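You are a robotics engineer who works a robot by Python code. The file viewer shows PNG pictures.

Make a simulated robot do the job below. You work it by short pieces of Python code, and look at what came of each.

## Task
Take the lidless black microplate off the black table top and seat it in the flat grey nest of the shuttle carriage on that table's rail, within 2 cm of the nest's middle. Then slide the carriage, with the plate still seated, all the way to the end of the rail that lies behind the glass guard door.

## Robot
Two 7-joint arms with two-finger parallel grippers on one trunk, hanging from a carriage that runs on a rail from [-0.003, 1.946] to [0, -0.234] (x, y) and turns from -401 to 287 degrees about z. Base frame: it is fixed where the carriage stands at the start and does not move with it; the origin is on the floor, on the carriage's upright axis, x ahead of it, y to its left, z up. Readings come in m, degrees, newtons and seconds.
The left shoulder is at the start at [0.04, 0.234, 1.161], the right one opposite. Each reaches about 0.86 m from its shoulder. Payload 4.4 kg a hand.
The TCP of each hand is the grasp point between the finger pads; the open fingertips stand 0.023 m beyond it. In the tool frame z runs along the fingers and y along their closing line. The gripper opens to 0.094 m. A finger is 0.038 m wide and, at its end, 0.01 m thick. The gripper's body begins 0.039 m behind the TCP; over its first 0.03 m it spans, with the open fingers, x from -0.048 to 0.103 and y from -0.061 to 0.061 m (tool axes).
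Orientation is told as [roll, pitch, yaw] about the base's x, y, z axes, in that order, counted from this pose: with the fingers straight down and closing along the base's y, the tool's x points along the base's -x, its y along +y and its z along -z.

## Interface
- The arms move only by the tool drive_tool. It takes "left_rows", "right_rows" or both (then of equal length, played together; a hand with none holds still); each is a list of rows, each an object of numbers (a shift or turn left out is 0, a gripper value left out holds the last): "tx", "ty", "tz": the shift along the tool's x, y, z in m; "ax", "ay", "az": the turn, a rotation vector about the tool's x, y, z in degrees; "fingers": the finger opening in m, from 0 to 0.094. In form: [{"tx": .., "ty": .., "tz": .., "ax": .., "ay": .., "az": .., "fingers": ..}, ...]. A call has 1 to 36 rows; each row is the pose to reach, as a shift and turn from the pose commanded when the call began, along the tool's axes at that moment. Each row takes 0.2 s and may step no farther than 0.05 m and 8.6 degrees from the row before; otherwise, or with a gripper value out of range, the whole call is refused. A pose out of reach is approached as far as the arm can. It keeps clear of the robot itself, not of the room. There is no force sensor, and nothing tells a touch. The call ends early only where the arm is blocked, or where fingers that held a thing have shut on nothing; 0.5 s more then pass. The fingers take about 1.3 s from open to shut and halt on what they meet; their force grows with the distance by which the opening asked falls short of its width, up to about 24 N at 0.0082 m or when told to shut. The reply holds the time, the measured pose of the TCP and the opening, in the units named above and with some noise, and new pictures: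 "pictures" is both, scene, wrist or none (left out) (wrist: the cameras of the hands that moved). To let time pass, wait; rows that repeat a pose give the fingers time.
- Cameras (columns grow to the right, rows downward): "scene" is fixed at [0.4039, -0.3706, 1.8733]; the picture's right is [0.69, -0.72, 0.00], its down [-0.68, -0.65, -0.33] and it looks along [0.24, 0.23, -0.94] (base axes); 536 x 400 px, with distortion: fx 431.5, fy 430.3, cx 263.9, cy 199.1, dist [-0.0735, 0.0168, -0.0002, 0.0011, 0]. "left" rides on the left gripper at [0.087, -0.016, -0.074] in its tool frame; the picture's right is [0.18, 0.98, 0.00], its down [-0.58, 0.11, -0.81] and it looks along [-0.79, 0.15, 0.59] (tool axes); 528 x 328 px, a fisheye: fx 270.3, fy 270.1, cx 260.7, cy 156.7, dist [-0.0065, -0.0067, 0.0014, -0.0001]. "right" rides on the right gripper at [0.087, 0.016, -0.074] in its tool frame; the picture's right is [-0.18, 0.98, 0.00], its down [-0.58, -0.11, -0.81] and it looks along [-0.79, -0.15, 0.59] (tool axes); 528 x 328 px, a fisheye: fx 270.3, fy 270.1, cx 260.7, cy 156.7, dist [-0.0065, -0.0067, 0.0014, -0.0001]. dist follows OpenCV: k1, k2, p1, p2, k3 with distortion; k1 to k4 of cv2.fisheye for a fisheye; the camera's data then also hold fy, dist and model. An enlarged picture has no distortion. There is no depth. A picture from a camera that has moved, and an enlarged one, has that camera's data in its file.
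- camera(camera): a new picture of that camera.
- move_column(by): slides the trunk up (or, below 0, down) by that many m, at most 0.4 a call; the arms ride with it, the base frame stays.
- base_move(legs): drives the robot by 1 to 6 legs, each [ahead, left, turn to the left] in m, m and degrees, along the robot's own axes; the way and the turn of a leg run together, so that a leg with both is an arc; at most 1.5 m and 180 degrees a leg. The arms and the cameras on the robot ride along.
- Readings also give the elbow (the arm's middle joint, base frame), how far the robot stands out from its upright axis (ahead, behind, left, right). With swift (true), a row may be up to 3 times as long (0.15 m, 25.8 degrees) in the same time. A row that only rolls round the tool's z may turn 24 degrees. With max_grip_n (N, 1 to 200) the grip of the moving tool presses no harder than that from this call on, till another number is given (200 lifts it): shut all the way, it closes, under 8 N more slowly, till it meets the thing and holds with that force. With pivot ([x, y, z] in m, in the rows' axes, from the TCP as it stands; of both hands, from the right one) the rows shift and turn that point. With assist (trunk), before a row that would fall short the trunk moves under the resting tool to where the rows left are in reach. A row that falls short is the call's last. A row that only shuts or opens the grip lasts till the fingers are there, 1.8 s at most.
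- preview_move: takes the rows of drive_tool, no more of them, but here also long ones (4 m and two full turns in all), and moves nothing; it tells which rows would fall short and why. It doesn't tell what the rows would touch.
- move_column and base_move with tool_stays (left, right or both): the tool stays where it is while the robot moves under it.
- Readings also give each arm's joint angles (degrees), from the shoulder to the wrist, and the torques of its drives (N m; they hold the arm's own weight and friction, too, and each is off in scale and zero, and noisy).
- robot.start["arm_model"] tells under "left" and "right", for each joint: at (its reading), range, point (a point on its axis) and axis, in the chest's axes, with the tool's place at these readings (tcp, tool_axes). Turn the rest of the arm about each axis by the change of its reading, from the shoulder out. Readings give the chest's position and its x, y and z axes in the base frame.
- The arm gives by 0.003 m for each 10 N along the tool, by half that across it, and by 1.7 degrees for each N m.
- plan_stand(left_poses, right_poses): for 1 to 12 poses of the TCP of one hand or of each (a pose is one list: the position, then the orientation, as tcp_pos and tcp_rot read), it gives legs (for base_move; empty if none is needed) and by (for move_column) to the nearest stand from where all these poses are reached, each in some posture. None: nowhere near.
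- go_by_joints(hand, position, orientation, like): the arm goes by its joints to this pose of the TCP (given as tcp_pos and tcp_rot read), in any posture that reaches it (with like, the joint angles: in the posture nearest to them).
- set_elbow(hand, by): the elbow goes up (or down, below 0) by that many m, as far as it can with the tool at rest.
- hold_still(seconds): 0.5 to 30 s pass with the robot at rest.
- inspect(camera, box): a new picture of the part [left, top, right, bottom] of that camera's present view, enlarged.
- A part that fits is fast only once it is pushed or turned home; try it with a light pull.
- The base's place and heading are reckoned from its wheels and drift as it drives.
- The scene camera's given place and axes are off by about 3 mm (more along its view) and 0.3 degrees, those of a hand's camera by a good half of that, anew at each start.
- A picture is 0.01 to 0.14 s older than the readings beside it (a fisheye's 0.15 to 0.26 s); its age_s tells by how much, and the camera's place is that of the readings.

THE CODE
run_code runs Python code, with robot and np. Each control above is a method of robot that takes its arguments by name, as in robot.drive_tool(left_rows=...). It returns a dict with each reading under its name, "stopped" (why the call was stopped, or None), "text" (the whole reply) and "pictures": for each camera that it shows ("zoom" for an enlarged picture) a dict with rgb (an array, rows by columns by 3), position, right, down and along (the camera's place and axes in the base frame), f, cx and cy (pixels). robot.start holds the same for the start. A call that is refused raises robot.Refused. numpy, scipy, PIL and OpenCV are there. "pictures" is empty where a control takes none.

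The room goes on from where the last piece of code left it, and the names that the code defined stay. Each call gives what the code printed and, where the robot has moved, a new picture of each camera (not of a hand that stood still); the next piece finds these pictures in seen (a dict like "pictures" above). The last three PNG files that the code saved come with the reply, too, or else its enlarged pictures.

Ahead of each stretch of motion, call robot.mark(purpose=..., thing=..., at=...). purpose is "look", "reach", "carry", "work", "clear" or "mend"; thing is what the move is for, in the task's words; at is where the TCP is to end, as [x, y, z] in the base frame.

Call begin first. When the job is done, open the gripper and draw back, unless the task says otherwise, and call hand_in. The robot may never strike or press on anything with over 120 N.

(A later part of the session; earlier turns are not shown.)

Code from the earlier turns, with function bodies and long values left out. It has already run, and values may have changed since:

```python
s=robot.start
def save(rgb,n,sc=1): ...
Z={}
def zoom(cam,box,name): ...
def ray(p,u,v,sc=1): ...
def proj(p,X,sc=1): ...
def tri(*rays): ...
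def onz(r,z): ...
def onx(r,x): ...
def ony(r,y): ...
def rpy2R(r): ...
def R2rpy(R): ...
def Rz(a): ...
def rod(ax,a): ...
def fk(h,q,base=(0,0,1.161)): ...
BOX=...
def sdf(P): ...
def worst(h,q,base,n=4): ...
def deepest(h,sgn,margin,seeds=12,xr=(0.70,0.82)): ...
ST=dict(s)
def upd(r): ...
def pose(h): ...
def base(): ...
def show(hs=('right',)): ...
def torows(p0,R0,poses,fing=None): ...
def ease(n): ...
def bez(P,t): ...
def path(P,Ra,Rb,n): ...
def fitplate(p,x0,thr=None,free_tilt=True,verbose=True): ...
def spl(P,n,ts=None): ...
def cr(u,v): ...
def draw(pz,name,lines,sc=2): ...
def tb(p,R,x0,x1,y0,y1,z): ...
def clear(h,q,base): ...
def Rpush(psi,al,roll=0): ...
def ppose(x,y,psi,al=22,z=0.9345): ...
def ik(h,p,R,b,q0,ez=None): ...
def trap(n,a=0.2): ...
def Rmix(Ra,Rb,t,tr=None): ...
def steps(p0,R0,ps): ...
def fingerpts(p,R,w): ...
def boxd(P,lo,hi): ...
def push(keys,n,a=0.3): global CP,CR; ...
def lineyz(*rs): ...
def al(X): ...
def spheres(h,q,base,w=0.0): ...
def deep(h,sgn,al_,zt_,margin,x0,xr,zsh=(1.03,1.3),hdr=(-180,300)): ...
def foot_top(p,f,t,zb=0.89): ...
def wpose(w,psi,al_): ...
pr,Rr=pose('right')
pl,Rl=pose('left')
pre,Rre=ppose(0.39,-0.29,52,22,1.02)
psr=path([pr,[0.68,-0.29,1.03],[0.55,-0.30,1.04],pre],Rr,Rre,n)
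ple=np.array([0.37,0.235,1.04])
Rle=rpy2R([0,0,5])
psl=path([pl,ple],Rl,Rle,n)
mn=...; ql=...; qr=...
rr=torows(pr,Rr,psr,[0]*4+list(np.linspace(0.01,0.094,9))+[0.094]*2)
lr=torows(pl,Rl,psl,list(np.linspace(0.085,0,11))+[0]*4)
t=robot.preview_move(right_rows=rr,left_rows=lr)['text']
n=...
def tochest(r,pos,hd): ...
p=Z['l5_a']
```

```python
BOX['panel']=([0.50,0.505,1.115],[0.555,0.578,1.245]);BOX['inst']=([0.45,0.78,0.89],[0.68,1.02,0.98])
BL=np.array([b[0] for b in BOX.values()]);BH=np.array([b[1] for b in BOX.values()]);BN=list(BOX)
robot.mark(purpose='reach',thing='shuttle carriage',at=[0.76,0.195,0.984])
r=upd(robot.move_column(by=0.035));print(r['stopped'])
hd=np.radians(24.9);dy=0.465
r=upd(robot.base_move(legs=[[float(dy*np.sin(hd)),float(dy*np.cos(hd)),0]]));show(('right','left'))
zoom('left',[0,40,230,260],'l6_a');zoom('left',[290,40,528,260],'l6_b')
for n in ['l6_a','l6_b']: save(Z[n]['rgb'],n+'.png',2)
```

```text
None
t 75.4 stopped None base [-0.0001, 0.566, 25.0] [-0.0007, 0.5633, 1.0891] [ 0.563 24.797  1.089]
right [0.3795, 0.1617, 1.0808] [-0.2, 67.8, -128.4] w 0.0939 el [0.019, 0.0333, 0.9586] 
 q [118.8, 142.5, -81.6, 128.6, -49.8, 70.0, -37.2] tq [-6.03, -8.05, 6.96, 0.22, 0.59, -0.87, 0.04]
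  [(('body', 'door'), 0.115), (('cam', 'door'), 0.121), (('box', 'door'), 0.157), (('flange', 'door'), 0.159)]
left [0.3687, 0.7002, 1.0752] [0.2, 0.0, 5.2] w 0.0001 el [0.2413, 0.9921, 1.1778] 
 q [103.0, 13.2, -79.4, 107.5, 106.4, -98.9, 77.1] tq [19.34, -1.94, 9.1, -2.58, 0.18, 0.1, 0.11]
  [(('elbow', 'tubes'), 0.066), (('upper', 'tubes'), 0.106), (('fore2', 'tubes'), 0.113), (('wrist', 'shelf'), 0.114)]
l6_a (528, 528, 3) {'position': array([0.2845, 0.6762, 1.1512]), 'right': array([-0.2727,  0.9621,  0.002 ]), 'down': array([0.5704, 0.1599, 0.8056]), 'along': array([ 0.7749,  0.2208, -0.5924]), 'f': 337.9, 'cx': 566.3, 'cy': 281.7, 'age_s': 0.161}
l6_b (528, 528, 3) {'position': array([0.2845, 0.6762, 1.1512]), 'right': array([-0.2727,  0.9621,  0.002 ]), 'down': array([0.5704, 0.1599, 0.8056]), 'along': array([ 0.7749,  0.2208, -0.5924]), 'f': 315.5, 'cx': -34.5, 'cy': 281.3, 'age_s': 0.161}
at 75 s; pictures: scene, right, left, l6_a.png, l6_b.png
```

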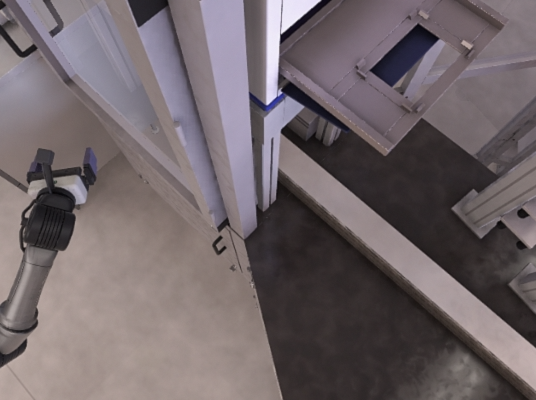

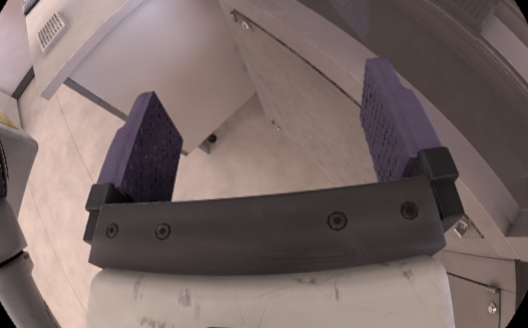

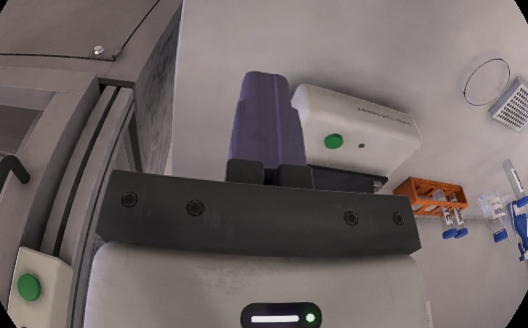

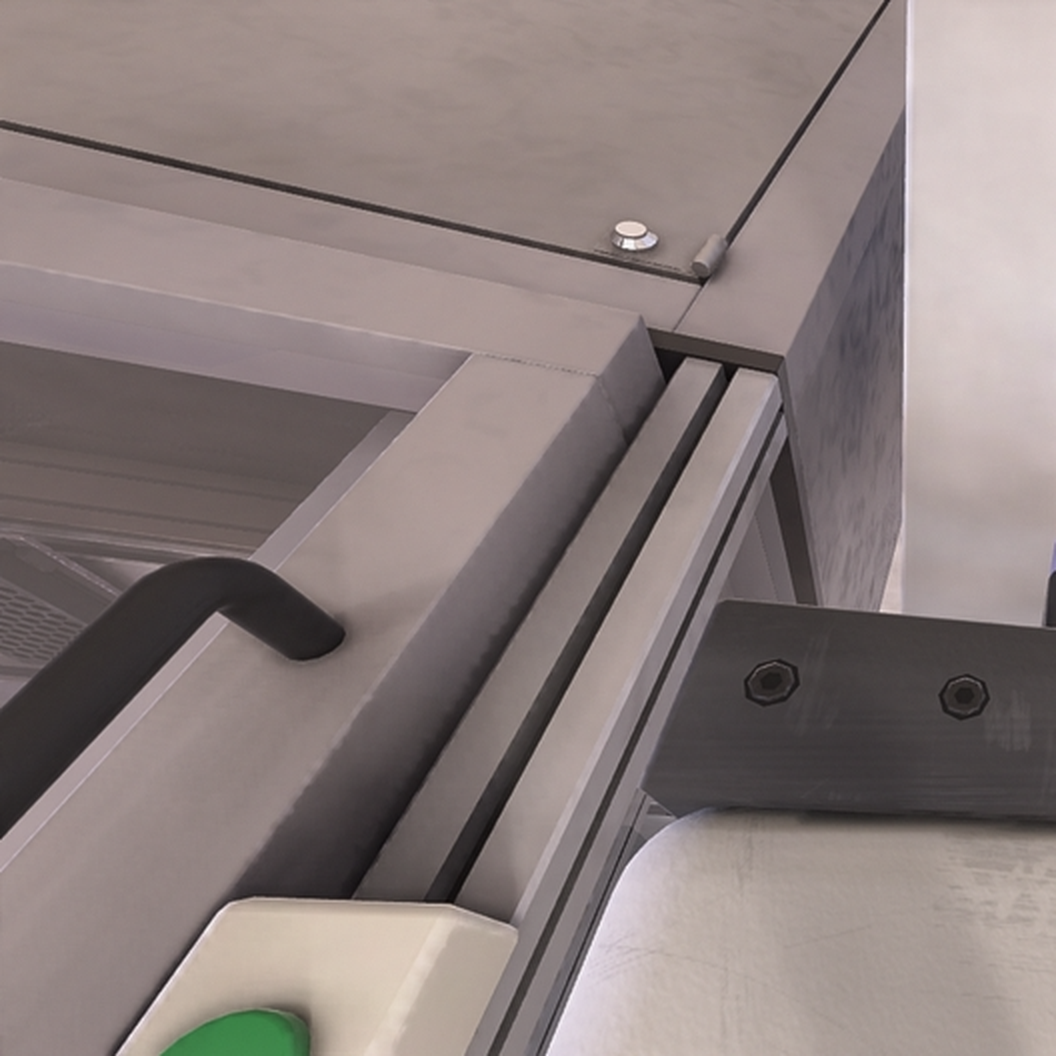

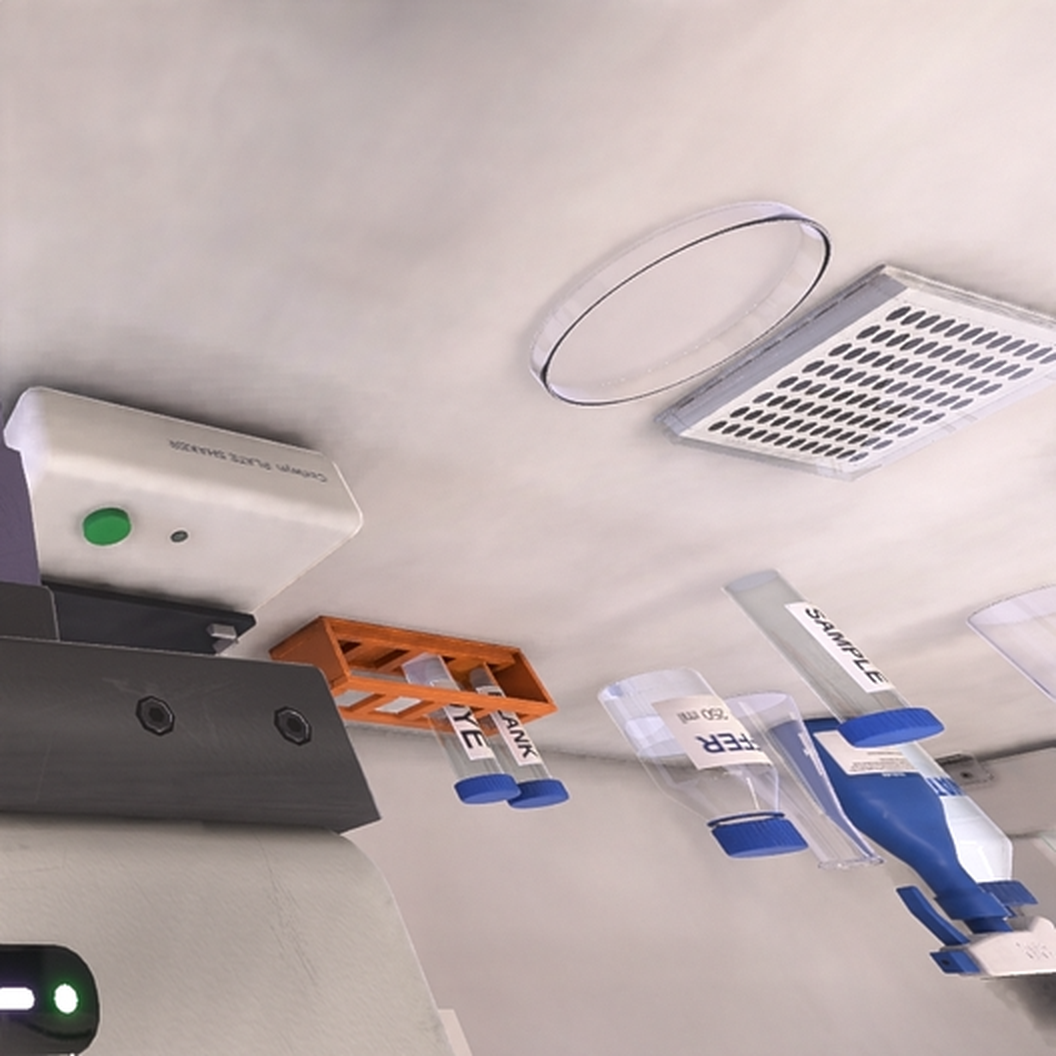

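```python
p=Z['l6_a']
print('post2 base',[onz(ray(p,*q,2),0.865) for q in [(686,358),(777,375),(788,428)]])
print('post2 edges at x .55/.595',onx(ray(p,513,922,2),0.551),onx(ray(p,642,790,2),0.596))
print('door corner',onz(ray(p,641,316,2),0.875))
print('panel',onx(ray(p,450,905,2),0.515),onx(ray(p,518,932,2),0.55))
print('bench edge',onz(ray(p,905,100,2),0.89),onz(ray(p,901,600,2),0.89))
print('band',[onz(ray(p,*q,2),0.865) for q in [(790,570),(768,570)]])
print('clip',tri(ray(Z['l6_b'],254,617,2),ray(Z['l3_a'],250,420,2)),onx(ray(Z['l6_b'],225,645,2),0.55))
zoom('left',[105,90,185,175],'l6_c');save(Z['l6_c']['rgb'],'l6_c.png',2)
```

```text
post2 base [array([0.551 , 0.5178, 0.865 ]), array([0.5499, 0.5605, 0.865 ]), array([0.5874, 0.5615, 0.865 ])]
post2 edges at x .55/.595 [0.551  0.5603 1.1176] [0.596  0.5625 1.0644]
door corner [0.5218 0.509  0.875 ]
panel [0.515  0.5606 1.1189] [0.55   0.5632 1.1203]
bench edge [0.3928 0.6275 0.89  ] [0.7114 0.6282 0.89  ]
band [array([0.733 , 0.5462, 0.865 ]), array([0.7373, 0.5309, 0.865 ])]
clip (array([0.531 , 0.9378, 0.963 ]), array([0.0001, 0.0001])) [0.55   0.9296 0.9722]
l6_c (528, 528, 3) {'position': array([0.2845, 0.6762, 1.1512]), 'right': array([-0.2727,  0.9621,  0.002 ]), 'down': array([0.5704, 0.1599, 0.8056]), 'along': array([ 0.7749,  0.2208, -0.5924]), 'f': 1387.1, 'cx': 927.3, 'cy': 409.2, 'age_s': 0.161}
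at 75 s; pictures: l6_c.png
```

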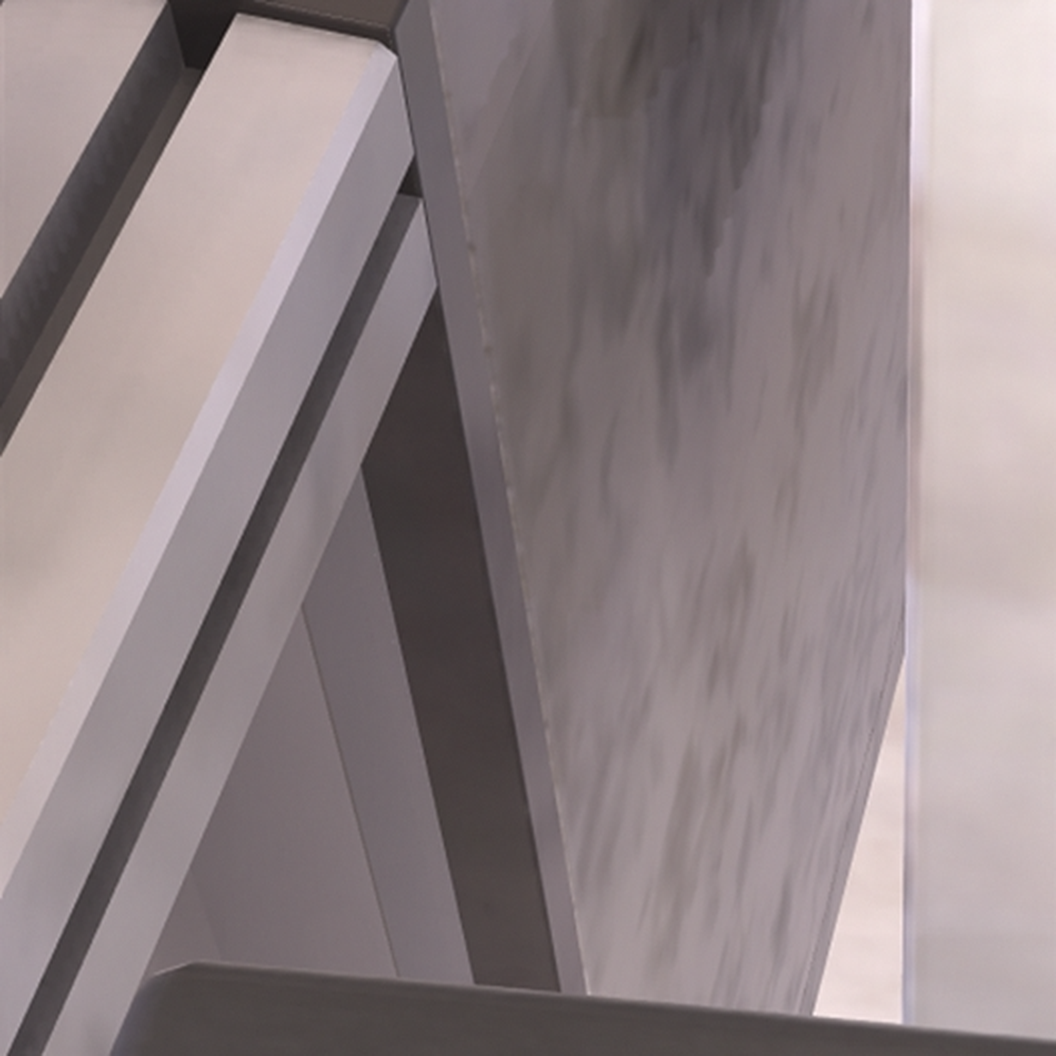

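```python
p=Z['l6_c']
print([onz(ray(p,*q,2),0.865) for q in [(362,468),(474,984),(302,600),(400,975),(440,285),(560,990)]])
print('from inside',[onz(ray(Z['r_far2'],*q,2),0.865) for q in [(272,110),(400,88),(265,85),(404,63)]])
print('from l3',[onz(ray(Z['l3_b'],*q,2),0.865) for q in [(752,630),(570,757),(755,680),(632,762)]])
zoom('left',[70,190,130,260],'l6_d');save(Z['l6_d']['rgb'],'l6_d.png',2)
zoom('left',[0,215,130,328],'l6_e');save(Z['l6_e']['rgb'],'l6_e.png',2)
zoom('right',[230,0,528,110],'r6_a');save(Z['r6_a']['rgb'],'r6_a.png',2)
```

```text
[array([0.6341, 0.5456, 0.865 ]), array([0.7801, 0.5457, 0.865 ]), array([0.6689, 0.5323, 0.865 ]), array([0.7806, 0.5327, 0.865 ]), array([0.592 , 0.5612, 0.865 ]), array([0.778 , 0.5612, 0.865 ])]
from inside [array([0.6241, 0.5438, 0.865 ]), array([0.6853, 0.5457, 0.865 ]), array([0.6168, 0.5624, 0.865 ]), array([0.6845, 0.5625, 0.865 ])]
from l3 [array([0.6374, 0.5292, 0.865 ]), array([0.7287, 0.5295, 0.865 ]), array([0.6576, 0.5481, 0.865 ]), array([0.7194, 0.5483, 0.865 ])]
l6_d (528, 528, 3) {'position': array([0.2845, 0.6762, 1.1512]), 'right': array([-0.2727,  0.9621,  0.002 ]), 'down': array([0.5704, 0.1599, 0.8056]), 'along': array([ 0.7749,  0.2208, -0.5924]), 'f': 1352.5, 'cx': 1243.7, 'cy': -164.7, 'age_s': 0.161}
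l6_e (528, 528, 3) {'position': array([0.2845, 0.6762, 1.1512]), 'right': array([-0.2727,  0.9621,  0.002 ]), 'down': array([0.5704, 0.1599, 0.8056]), 'along': array([ 0.7749,  0.2208, -0.5924]), 'f': 277.1, 'cx': 594.1, 'cy': -66.5, 'age_s': 0.161}
r6_a (528, 528, 3) {'position': array([0.3714, 0.1229, 1.1893]), 'right': array([ 0.7306, -0.6609, -0.1712]), 'down': array([-0.6818, -0.6927, -0.2351]), 'along': array([ 0.0368,  0.2885, -0.9568]), 'f': 232.2, 'cx': 29.9, 'cy': 497.7, 'age_s': 0.23}
at 75 s; pictures: l6_d.png, l6_e.png, r6_a.png
```

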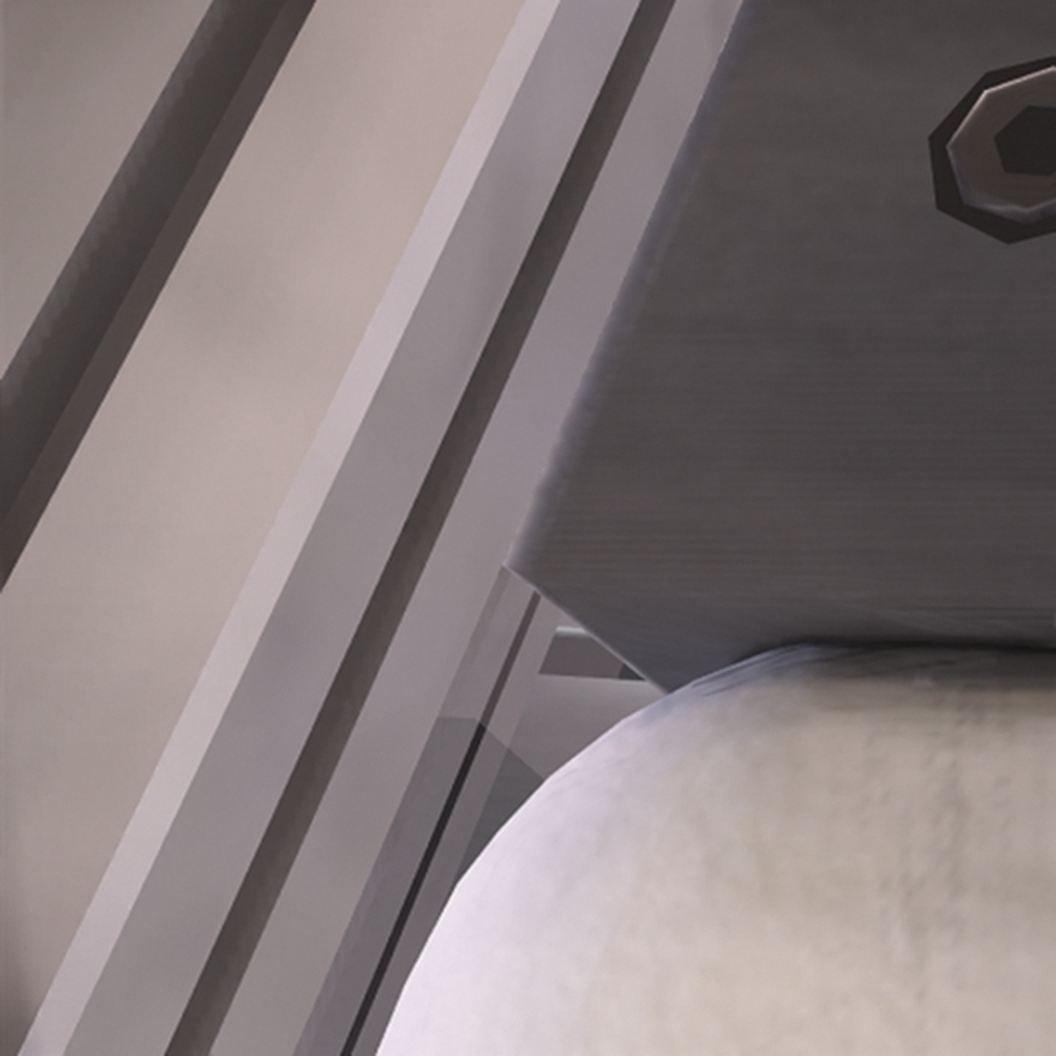

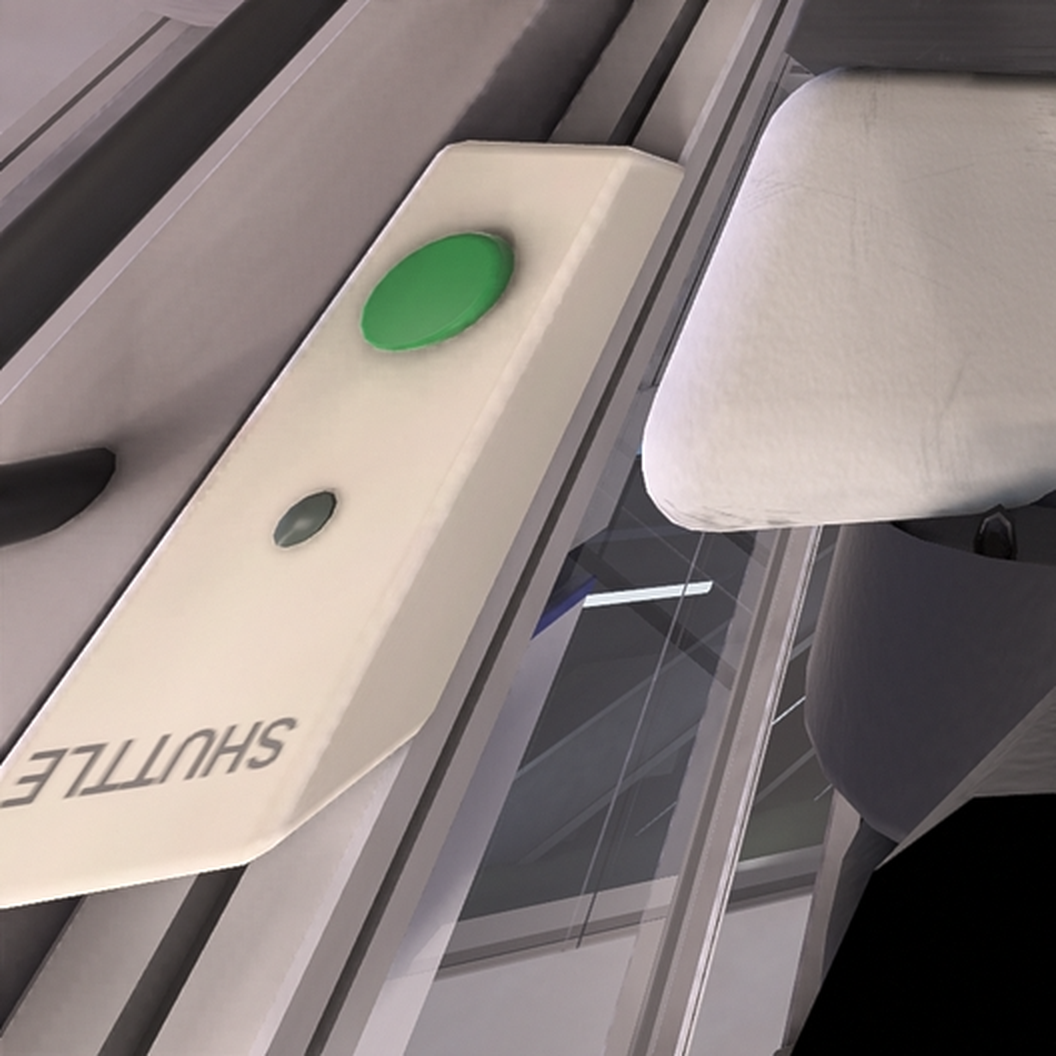

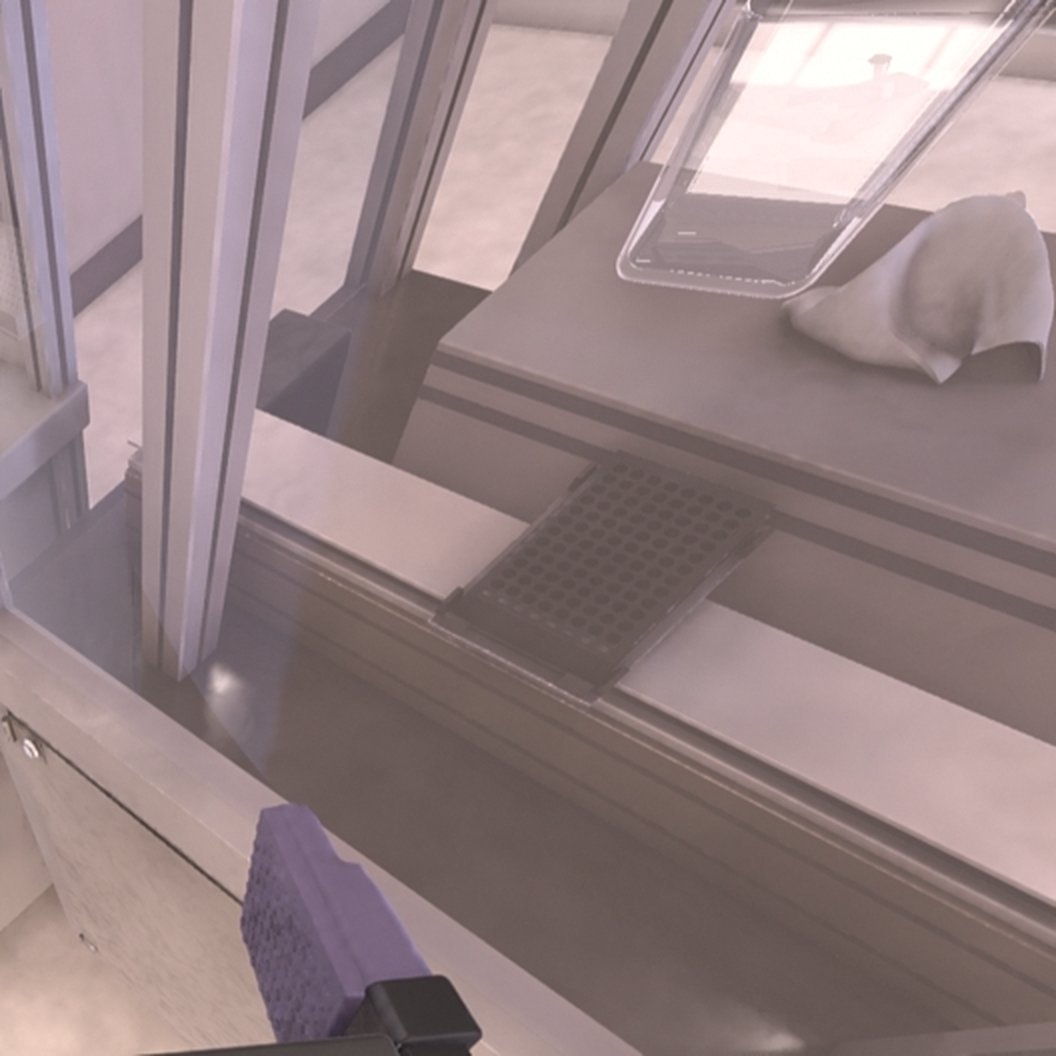

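```python
def vline(*rs):
    A=[];b=[]
    for o,d in rs: n=np.array([d[1],-d[0]]);n/=np.linalg.norm(n);A.append(n);b.append(n@o[:2])
    x=np.linalg.lstsq(np.array(A),np.array(b),rcond=None)[0];return x,np.array(A)@x-b
print('bar',vline(ray(Z['l6_a'],60,712,2),ray(Z['l5_a'],497,385,2),ray(Z['l2_a'],481,362,2),ray(Z['l6_e'],150,143,2)))
print('hinge',vline(ray(Z['r_up'],745,800,2),ray(Z['l_plate'],946,1043,2),ray(Z['s_b'],208,137,2),ray(Z['s_b'],345,483,2)))
print('white cabinet',onz(ray(Z['r5_chest'],432,140,2),0))
zoom('right',[20,0,90,65],'r6_rack');save(Z['r6_rack']['rgb'],'r6_rack.png',2)
print('rack',[onz(ray(Z['l1_cart'],*q,2),0.89) for q in [(535,855),(638,807)]],foot_top(Z['l1_cart'],(638,807),(646,817)),'blue',foot_top(Z['l1_cart'],(720,938),(732,950)))
save(Z['l1_cart']['rgb'][380:528,230:400],'c.png',6)
```

```text
bar (array([0.4821, 0.4873]), array([ 0.0002, -0.    ,  0.    , -0.0002]))
hinge (array([ 0.5174, -0.1163]), array([-0.0002,  0.0001,  0.0007, -0.0006]))
white cabinet [-0.929   2.0628  0.    ]
r6_rack (528, 528, 3) {'position': array([0.3714, 0.1229, 1.1893]), 'right': array([ 0.7306, -0.6609, -0.1712]), 'down': array([-0.6818, -0.6927, -0.2351]), 'along': array([ 0.0368,  0.2885, -0.9568]), 'f': 669.1, 'cx': 1045.4, 'cy': 743.6, 'age_s': 0.23}
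rack [array([0.2716, 0.7447, 0.89  ]), array([0.1881, 0.7441, 0.89  ])] (array([0.188, 0.744, 0.89 ]), array([0.19 , 0.744, 0.904])) blue (array([0.142, 1.137, 0.89 ]), array([0.142, 1.137, 0.911]))
at 75 s; pictures: r6_rack.png, c.png
```

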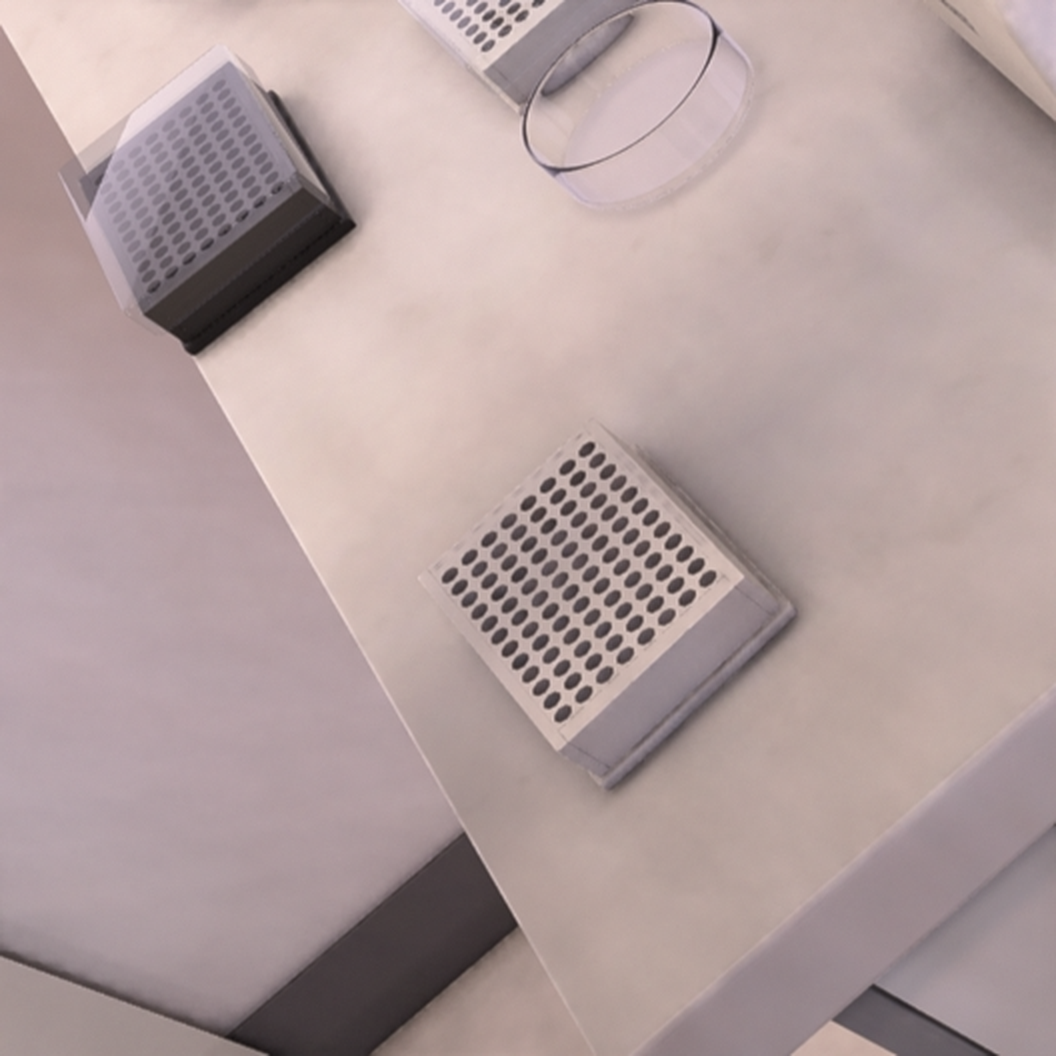

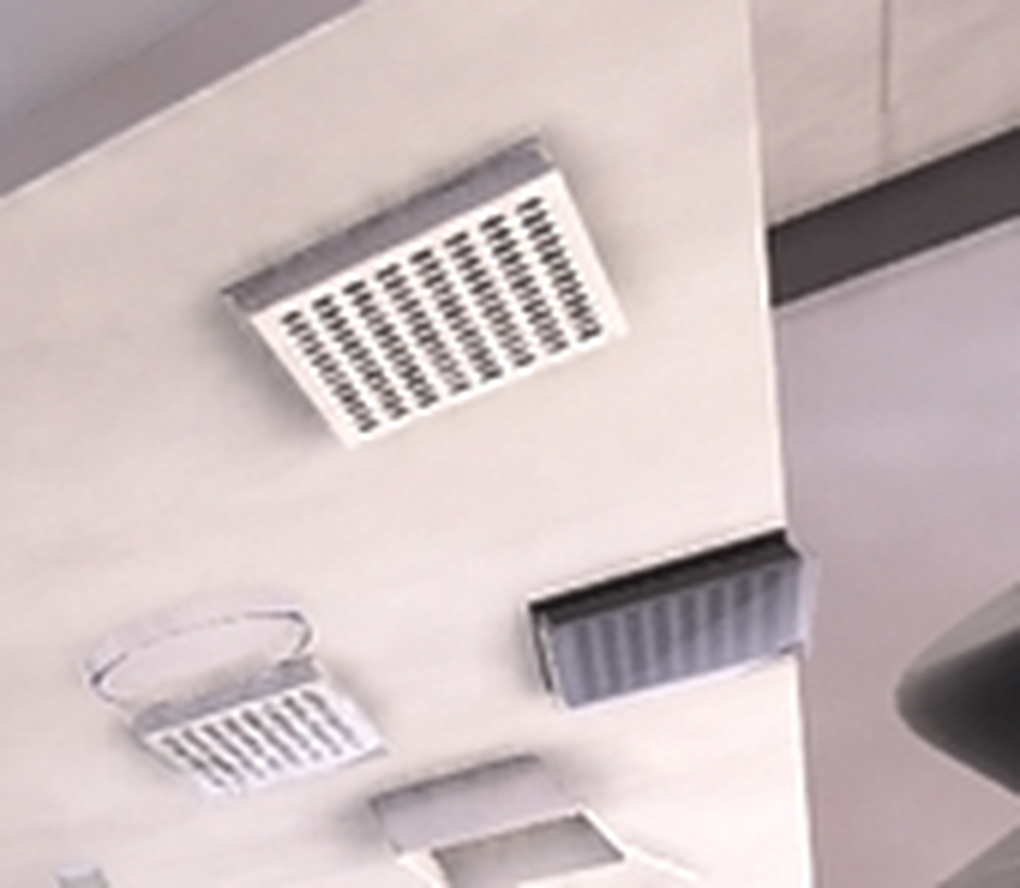

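```python
zoom('left',[440,40,528,260],'l6_f');save(Z['l6_f']['rgb'][::-1,::-1],'l6_f.png',2)
zoom('left',[400,0,528,130],'l6_g');save(Z['l6_g']['rgb'][::-1,::-1],'l6_g.png',2)
zoom('right',[0,0,110,100],'r6_b');save(Z['r6_b']['rgb'],'r6_b.png',2)
```

```text
l6_f (528, 528, 3) {'position': array([0.2845, 0.6762, 1.1512]), 'right': array([-0.2727,  0.9621,  0.002 ]), 'down': array([0.5704, 0.1599, 0.8056]), 'along': array([ 0.7749,  0.2208, -0.5924]), 'f': 364.9, 'cx': -204.8, 'cy': 284.0, 'age_s': 0.161}
l6_g (528, 528, 3) {'position': array([0.2845, 0.6762, 1.1512]), 'right': array([-0.2727,  0.9621,  0.002 ]), 'down': array([0.5704, 0.1599, 0.8056]), 'along': array([ 0.7749,  0.2208, -0.5924]), 'f': 259.4, 'cx': -28.5, 'cy': 556.1, 'age_s': 0.161}
r6_b (528, 528, 3) {'position': array([0.3714, 0.1229, 1.1893]), 'right': array([ 0.7306, -0.6609, -0.1712]), 'down': array([-0.6818, -0.6927, -0.2351]), 'along': array([ 0.0368,  0.2885, -0.9568]), 'f': 277.2, 'cx': 594.3, 'cy': 594.3, 'age_s': 0.23}
at 75 s; pictures: l6_f.png, l6_g.png, r6_b.png
```

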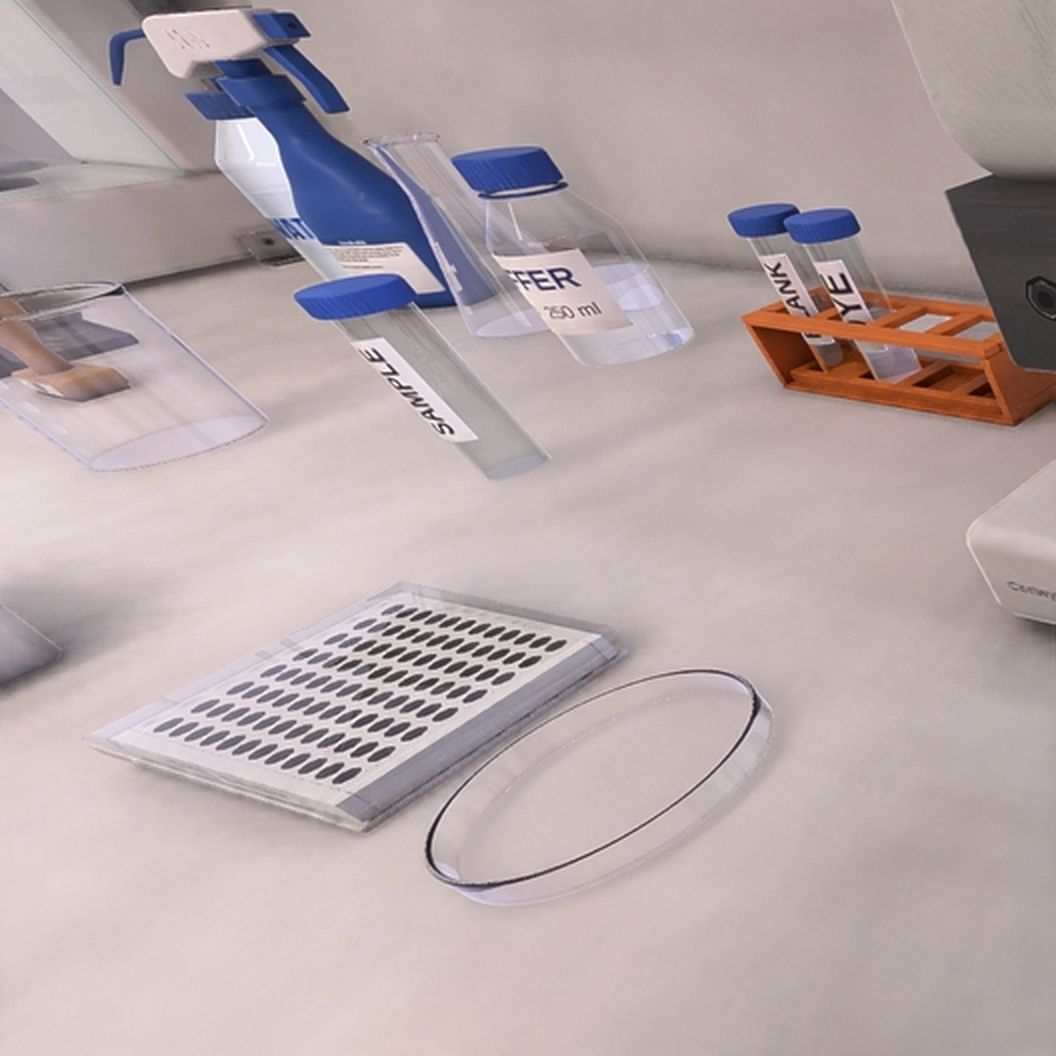

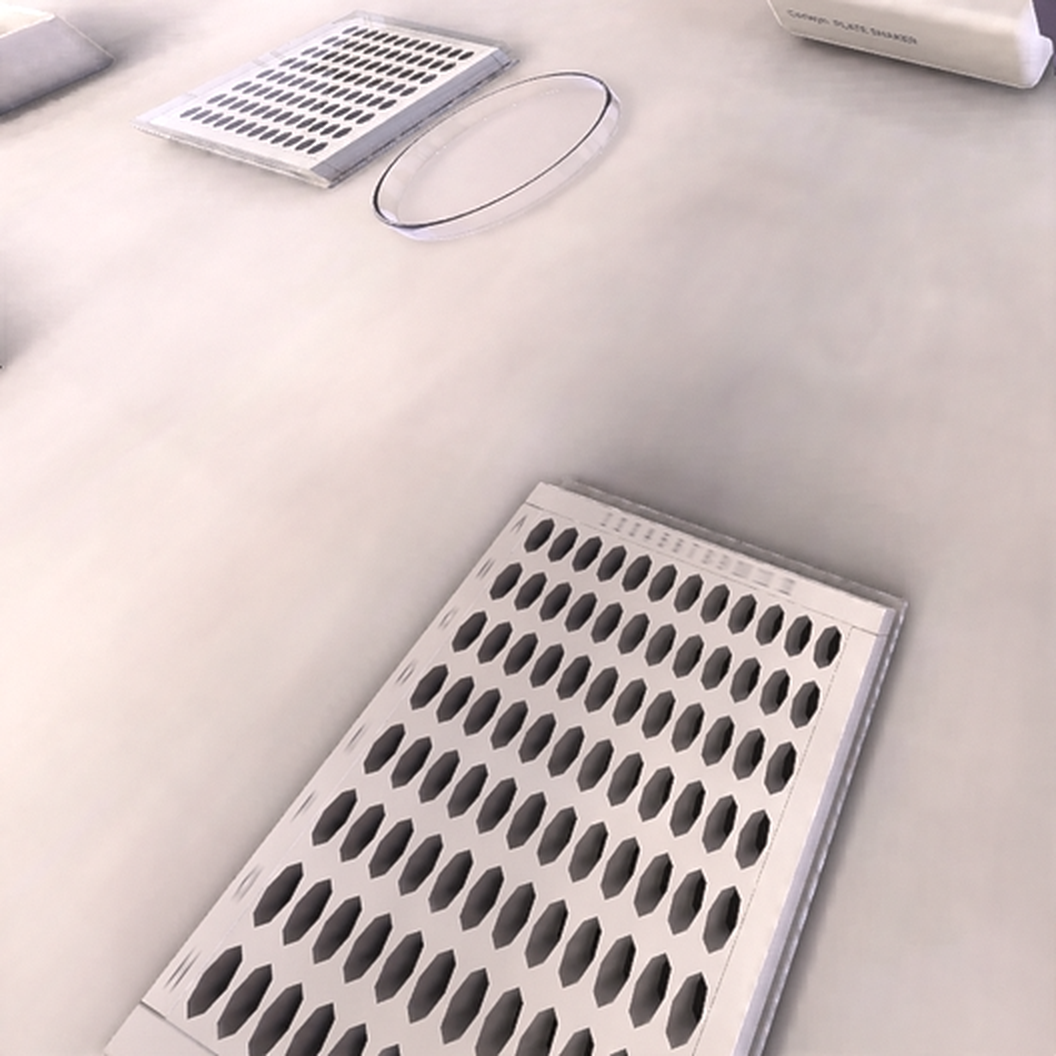

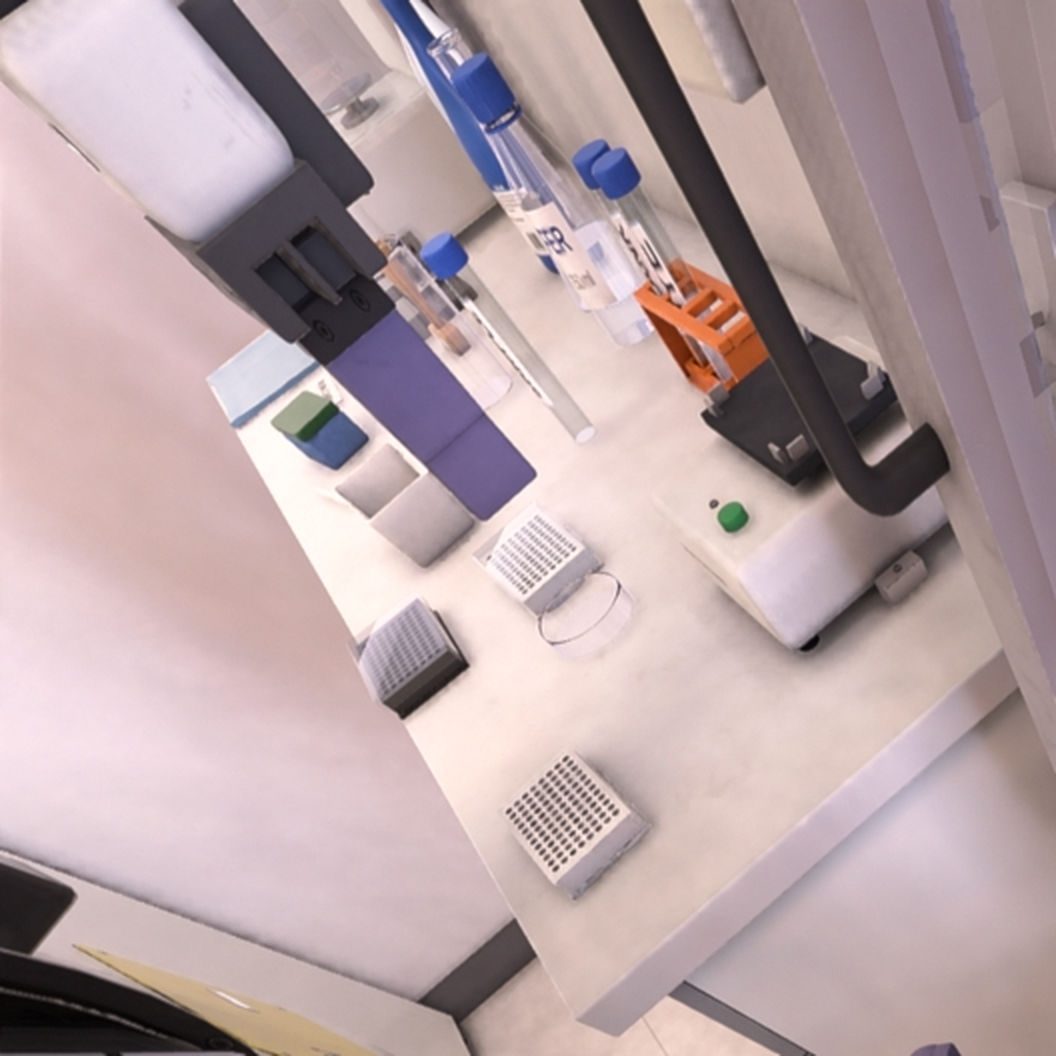

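```python
HG=np.array([0.5175,-0.115,0]);BAR=np.array([0.4821,0.4873,0])
BOX['post2']=([0.549,0.515,0.86],[0.597,0.564,1.62]);BOX['door']=([0.518,-0.112,0.872],[0.554,0.511,1.58]);BOX['hout']=([0.474,0.479,1.038],[0.52,0.496,1.19]);BOX['hin']=([0.554,0.479,1.038],[0.60,0.496,1.19])
BOX['panel']=([0.503,0.512,1.115],[0.555,0.566,1.245]);BOX['pane']=([0.59,0.535,0.86],[1.1,0.548,1.62]);BOX['tubes']=([0.42,1.1,0.89],[0.76,1.7,1.04]);BOX['rack']=([0.135,0.735,0.89],[0.42,1.7,0.93]);BOX['leg3']=([0.631,0.343,0.86],[0.681,0.395,1.33])
BL=np.array([b[0] for b in BOX.values()]);BH=np.array([b[1] for b in BOX.values()]);BN=list(BOX)
TH=0.0;_clear=clear
def clear(h,q,base):
    D,nm,p,R=_clear(h,q,base);S=spheres(h,q,base)[0]
    D2=sdf((S[:,:3]-HG)@Rz(TH)+HG)-S[:,3:4]
    for n in('door','hout','hin'): D[:,BN.index(n)]=D2[:,BN.index(n)]
    return D,nm,p,R
def hpose(th,psi=-25,back=0.0,z=1.10,al_=20):
    b=HG+Rz(th)@(BAR-HG)+[0,0,z];R=Rpush(psi,al_);u=Rz(psi)[:,0]
    return b-R[:,2]*0.011-u*back,R
bO=(0.97,-12,1.089);bP=(0.75,55,1.089)
q2=np.array([90,60,-90,110,-150,60,40.])
for th in [0,10,20,30,40,50,60]:
    TH=th;q2,e=ik('right',*hpose(th,-25+th/20),bO,q2,1.09);P=fk('right',q2,bO)[2];print(th,q2.round(0),round(e,4),'el',P[3].round(3),'wr',P[5].round(3),worst('right',q2,bO,3))
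print('round the edge');TH=60
for p,psi in [(hpose(60,-22,0.065)[0],-22),((-0.07,0.27,1.1),-30),((0.03,0.35,1.09),-35),((0.25,0.36,1.07),-35),((0.45,0.30,1.04),-32),((0.61,0.21,1.02),-30)]:
    q2,e=ik('right',np.array(p),Rpush(psi,21),bO,q2,1.09);P=fk('right',q2,bO)[2];print(np.round(p,3),q2.round(0),round(e,4),'el',P[3].round(3),'wr',P[5].round(3),worst('right',q2,bO,3))
print('base')
for b in [(0.97,10,1.089),(0.97,30,1.089),(0.97,55,1.089),(0.86,-12,1.089),(0.75,-12,1.089),(0.75,10,1.089),(0.75,30,1.089),bP]:
    q3,e=ik('right',np.array(p),Rpush(psi,21),b,q2,1.09);P=fk('right',q3,b)[2];print(b,q3.round(0),round(e,4),'el',P[3].round(3),worst('right',q3,b,2),worst('left',ST['left_joint angles'],b,1))
print('push');q2=q3
for x,y,psi in [(0.745,0.08,-20),(0.745,0.10,-10),(0.745,0.16,15),(0.745,0.22,35),(0.75,0.28,52),(0.76,0.33,65),(0.77,0.37,75),(0.775,0.405,80)]:
    q2,e=ik('right',*ppose(x,y,psi),bP,q2,1.08);P=fk('right',q2,bP)[2];print(x,y,psi,q2.round(0),round(e,4),'el',P[3].round(3),'wr',P[5].round(3),[w for w in worst('right',q2,bP,12) if w[0][1]!='rail'][:3])
TH=0
print('ride',[(worst('right',ST['right_joint angles'],(y,25,1.089),1),worst('left',ST['left_joint angles'],(y,25,1.089),1)) for y in np.arange(0.6,1.0,0.06)])
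```

```text
0 [  87.   69.  -74.  123. -148.   73.   70.] 0.0 el [0.077 0.367 1.09 ] wr [0.335 0.556 1.159] [(('body', 'hout'), 0.027), (('cam', 'hout'), 0.03), (('body', 'panel'), 0.036)]
10 [  77.   86.  -61.  137. -143.   71.   70.] 0.0 el [-0.033  0.357  1.091] wr [0.23  0.539 1.159] [(('body', 'hout'), 0.026), (('cam', 'hout'), 0.029), (('body', 'door'), 0.054)]
20 [  94.  108.  -77.  144. -133.   58.   61.] 0.0027 el [-0.169  0.392  1.09 ] wr [0.131 0.502 1.161] [(('body', 'hout'), 0.024), (('cam', 'hout'), 0.027), (('body', 'door'), 0.045)]
30 [  92.  129.  -75.  142. -116.   40.   41.] 0.0 el [-0.282  0.474  1.09 ] wr [0.037 0.454 1.159] [(('body', 'hout'), 0.026), (('cam', 'hout'), 0.028), (('body', 'door'), 0.04)]
40 [ 91. 141. -77. 130. -83.  32.   2.] 0.0 el [-0.329  0.535  1.09 ] wr [-0.046  0.387  1.159] [(('body', 'hout'), 0.027), (('cam', 'hout'), 0.027), (('body', 'door'), 0.033)]
50 [ 91. 142. -78. 112. -55.  37. -32.] 0.0 el [-0.333  0.542  1.09 ] wr [-0.117  0.307  1.159] [(('body', 'door'), 0.026), (('cam', 'hout'), 0.027), (('body', 'hout'), 0.027)]
60 [ 91. 135. -78.  89. -42.  49. -52.] 0.0 el [-0.309  0.505  1.09 ] wr [-0.173  0.216  1.159] [(('body', 'door'), 0.02), (('cam', 'hout'), 0.028), (('body', 'hout'), 0.029)]
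round the edge
[-0.092  0.184  1.104] [ 91. 142. -78.  89. -39.  55. -56.] 0.0 el [-0.334  0.543  1.09 ] wr [-0.232  0.24   1.162] [(('body', 'door'), 0.084), (('cam', 'hout'), 0.086), (('cam', 'door'), 0.088)]
[-0.07  0.27  1.1 ] [122. 147. -70. 114. -78.  69. -20.] 0.0003 el [-0.31   0.563  0.94 ] wr [-0.201  0.345  1.159] [(('cam', 'door'), 0.092), (('body', 'door'), 0.102), (('cam', 'hin'), 0.11)]
[0.03 0.35 1.09] [123. 147. -77. 138. -99.  63.  10.] 0.0006 el [-0.305  0.561  0.933] wr [-0.093  0.436  1.149] [(('body', 'hin'), 0.081), (('cam', 'hin'), 0.083), (('body', 'door'), 0.099)]
[0.25 0.36 1.07] [  92.  112.  -83.  137. -143.   54.   65.] 0.0 el [-0.196  0.406  1.089] wr [0.126 0.447 1.128] [(('fore', 'hin'), 0.127), (('shoulder', 'rack'), 0.135), (('fore2', 'hin'), 0.14)]
[0.45 0.3  1.04] [  90.   82.  -89.  104. -148.   46.   66.] 0.0 el [-0.004  0.357  1.09 ] wr [0.322 0.38  1.098] [(('fore2', 'hin'), 0.043), (('elbow', 'hin'), 0.047), (('elbow', 'door'), 0.074)]
[0.61 0.21 1.02] [  91.   53.  -94.   49. -123.   23.   38.] 0.0 el [0.175 0.405 1.09 ] wr [0.479 0.286 1.078] [(('body', 'leg3'), 0.081), (('cam', 'top'), 0.089), (('flange', 'leg3'), 0.098)]
base
(0.97, 10, 1.089) [  87.   92.  -89.   70. -131.   26.   46.] 0.0 el [0.166 0.38  1.088] [(('body', 'leg3'), 0.081), (('shoulder', 'rack'), 0.088)] [(('elbow', 'tubes'), 0.085)]
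(0.97, 30, 1.089) [  89.  121.  -92.   73. -121.   23.   35.] 0.0 el [0.178 0.412 1.09 ] [(('shoulder', 'rack'), 0.079), (('body', 'leg3'), 0.081)] [(('body', 'tubes'), 0.079)]
(0.97, 55, 1.089) [  81.  147. -102.   59.  -49.   11.  -27.] 0.0002 el [0.234 0.495 1.13 ] [(('shoulder', 'rack'), 0.079), (('body', 'leg3'), 0.081)] [(('body', 'tubes'), 0.142)]
(0.86, -12, 1.089) [  91.   57.  -93.   75. -148.   40.   66.] 0.0 el [0.152 0.283 1.09 ] [(('upper', 'hin'), 0.039), (('elbow', 'hin'), 0.058)] [(('upper', 'tubes'), 0.073)]
(0.75, -12, 1.089) [  91.   54.  -93.   90. -156.   56.   78.] 0.0 el [0.169 0.182 1.09 ] [(('elbow', 'door'), -0.007), (('upper', 'door'), -0.0)] [(('shoulder', 'rack'), 0.086)]
(0.75, 10, 1.089) [  92.   90.  -93.  107. -157.   59.   79.] 0.0 el [0.176 0.163 1.088] [(('elbow', 'door'), -0.02), (('upper', 'door'), -0.001)] [(('elbow', 'tubes'), 0.085)]
(0.75, 30, 1.089) [  89.  123.  -92.  115. -156.   54.   77.] 0.0 el [0.166 0.192 1.09 ] [(('elbow', 'door'), -0.0), (('upper', 'door'), 0.03)] [(('wrist', 'shelf'), 0.125)]
(0.75, 55, 1.089) [ 157.  147.  -68.  111. -154.   79.   -4.] 0.0003 el [0.33  0.415 0.818] [(('upper', 'bench'), 0.049), (('body', 'leg3'), 0.081)] [(('box', 'tubes'), 0.152)]
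push
0.745 0.08 -20 [  91.  136. -102.   60.  -77.   12.   -8.] 0.0 el [0.304 0.284 1.078] wr [0.591 0.136 1.021] [(('box', 'table'), 0.073), (('body', 'table'), 0.085), (('flange', 'table'), 0.098)]
0.745 0.1 -10 [  91.  137. -103.   59.  -38.   17.  -50.] 0.0 el [0.3   0.283 1.078] wr [0.583 0.128 1.021] [(('box', 'table'), 0.073), (('body', 'table'), 0.085), (('flange', 'table'), 0.098)]
0.745 0.16 15 [  91.  135. -104.   54.  -14.   41.  -81.] 0.0 el [0.312 0.285 1.079] wr [0.586 0.117 1.021] [(('box', 'table'), 0.073), (('body', 'table'), 0.085), (('flange', 'table'), 0.098)]
0.745 0.22 35 [  90.  131. -105.   51.  -10.   59.  -90.] 0.0 el [0.335 0.293 1.08 ] wr [0.61  0.126 1.021] [(('box', 'table'), 0.073), (('body', 'table'), 0.085), (('flange', 'table'), 0.098)]
0.75 0.28 52 [  90.  126. -105.   49.  -10.   72.  -95.] 0.0 el [0.366 0.305 1.08 ] wr [0.649 0.15  1.021] [(('body', 'leg3'), 0.068), (('box', 'table'), 0.073), (('body', 'table'), 0.085)]
0.76 0.33 65 [  90.  120. -106.   45.   -9.   82.  -99.] 0.0 el [0.402 0.322 1.08 ] wr [0.691 0.181 1.021] [(('body', 'leg3'), 0.037), (('box', 'table'), 0.073), (('cam', 'leg3'), 0.074)]
0.77 0.37 75 [  90.  114. -108.   41.   -9.   89. -102.] 0.0 el [0.434 0.343 1.08 ] wr [0.727 0.211 1.021] [(('body', 'leg3'), 0.035), (('body', 'beam'), 0.052), (('fore', 'leg3'), 0.062)]
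0.775 0.405 80 [  90.  112. -107.   44.  -10.   89. -102.] 0.0 el [0.443 0.35  1.08 ] wr [0.746 0.243 1.021] [(('fore', 'leg3'), 0.037), (('body', 'leg3'), 0.038), (('body', 'beam'), 0.042)]
ride [([(('body', 'door'), 0.116)], [(('wrist', 'shelf'), 0.115)]), ([(('body', 'door'), 0.116)], [(('wrist', 'shelf'), 0.115)]), ([(('body', 'door'), 0.116)], [(('wrist', 'shelf'), 0.115)]), ([(('body', 'door'), 0.116)], [(('wrist', 'shelf'), 0.115)]), ([(('shoulder', 'rack'), 0.103)], [(('body', 'tubes'), 0.109)]), ([(('body', 'hout'), 0.078)], [(('body', 'tubes'), 0.08)]), ([(('body', 'hout'), 0.074)], [(('body', 'tubes'), 0.077)])]
at 75 s; pictures: none, as the robot has not moved
```

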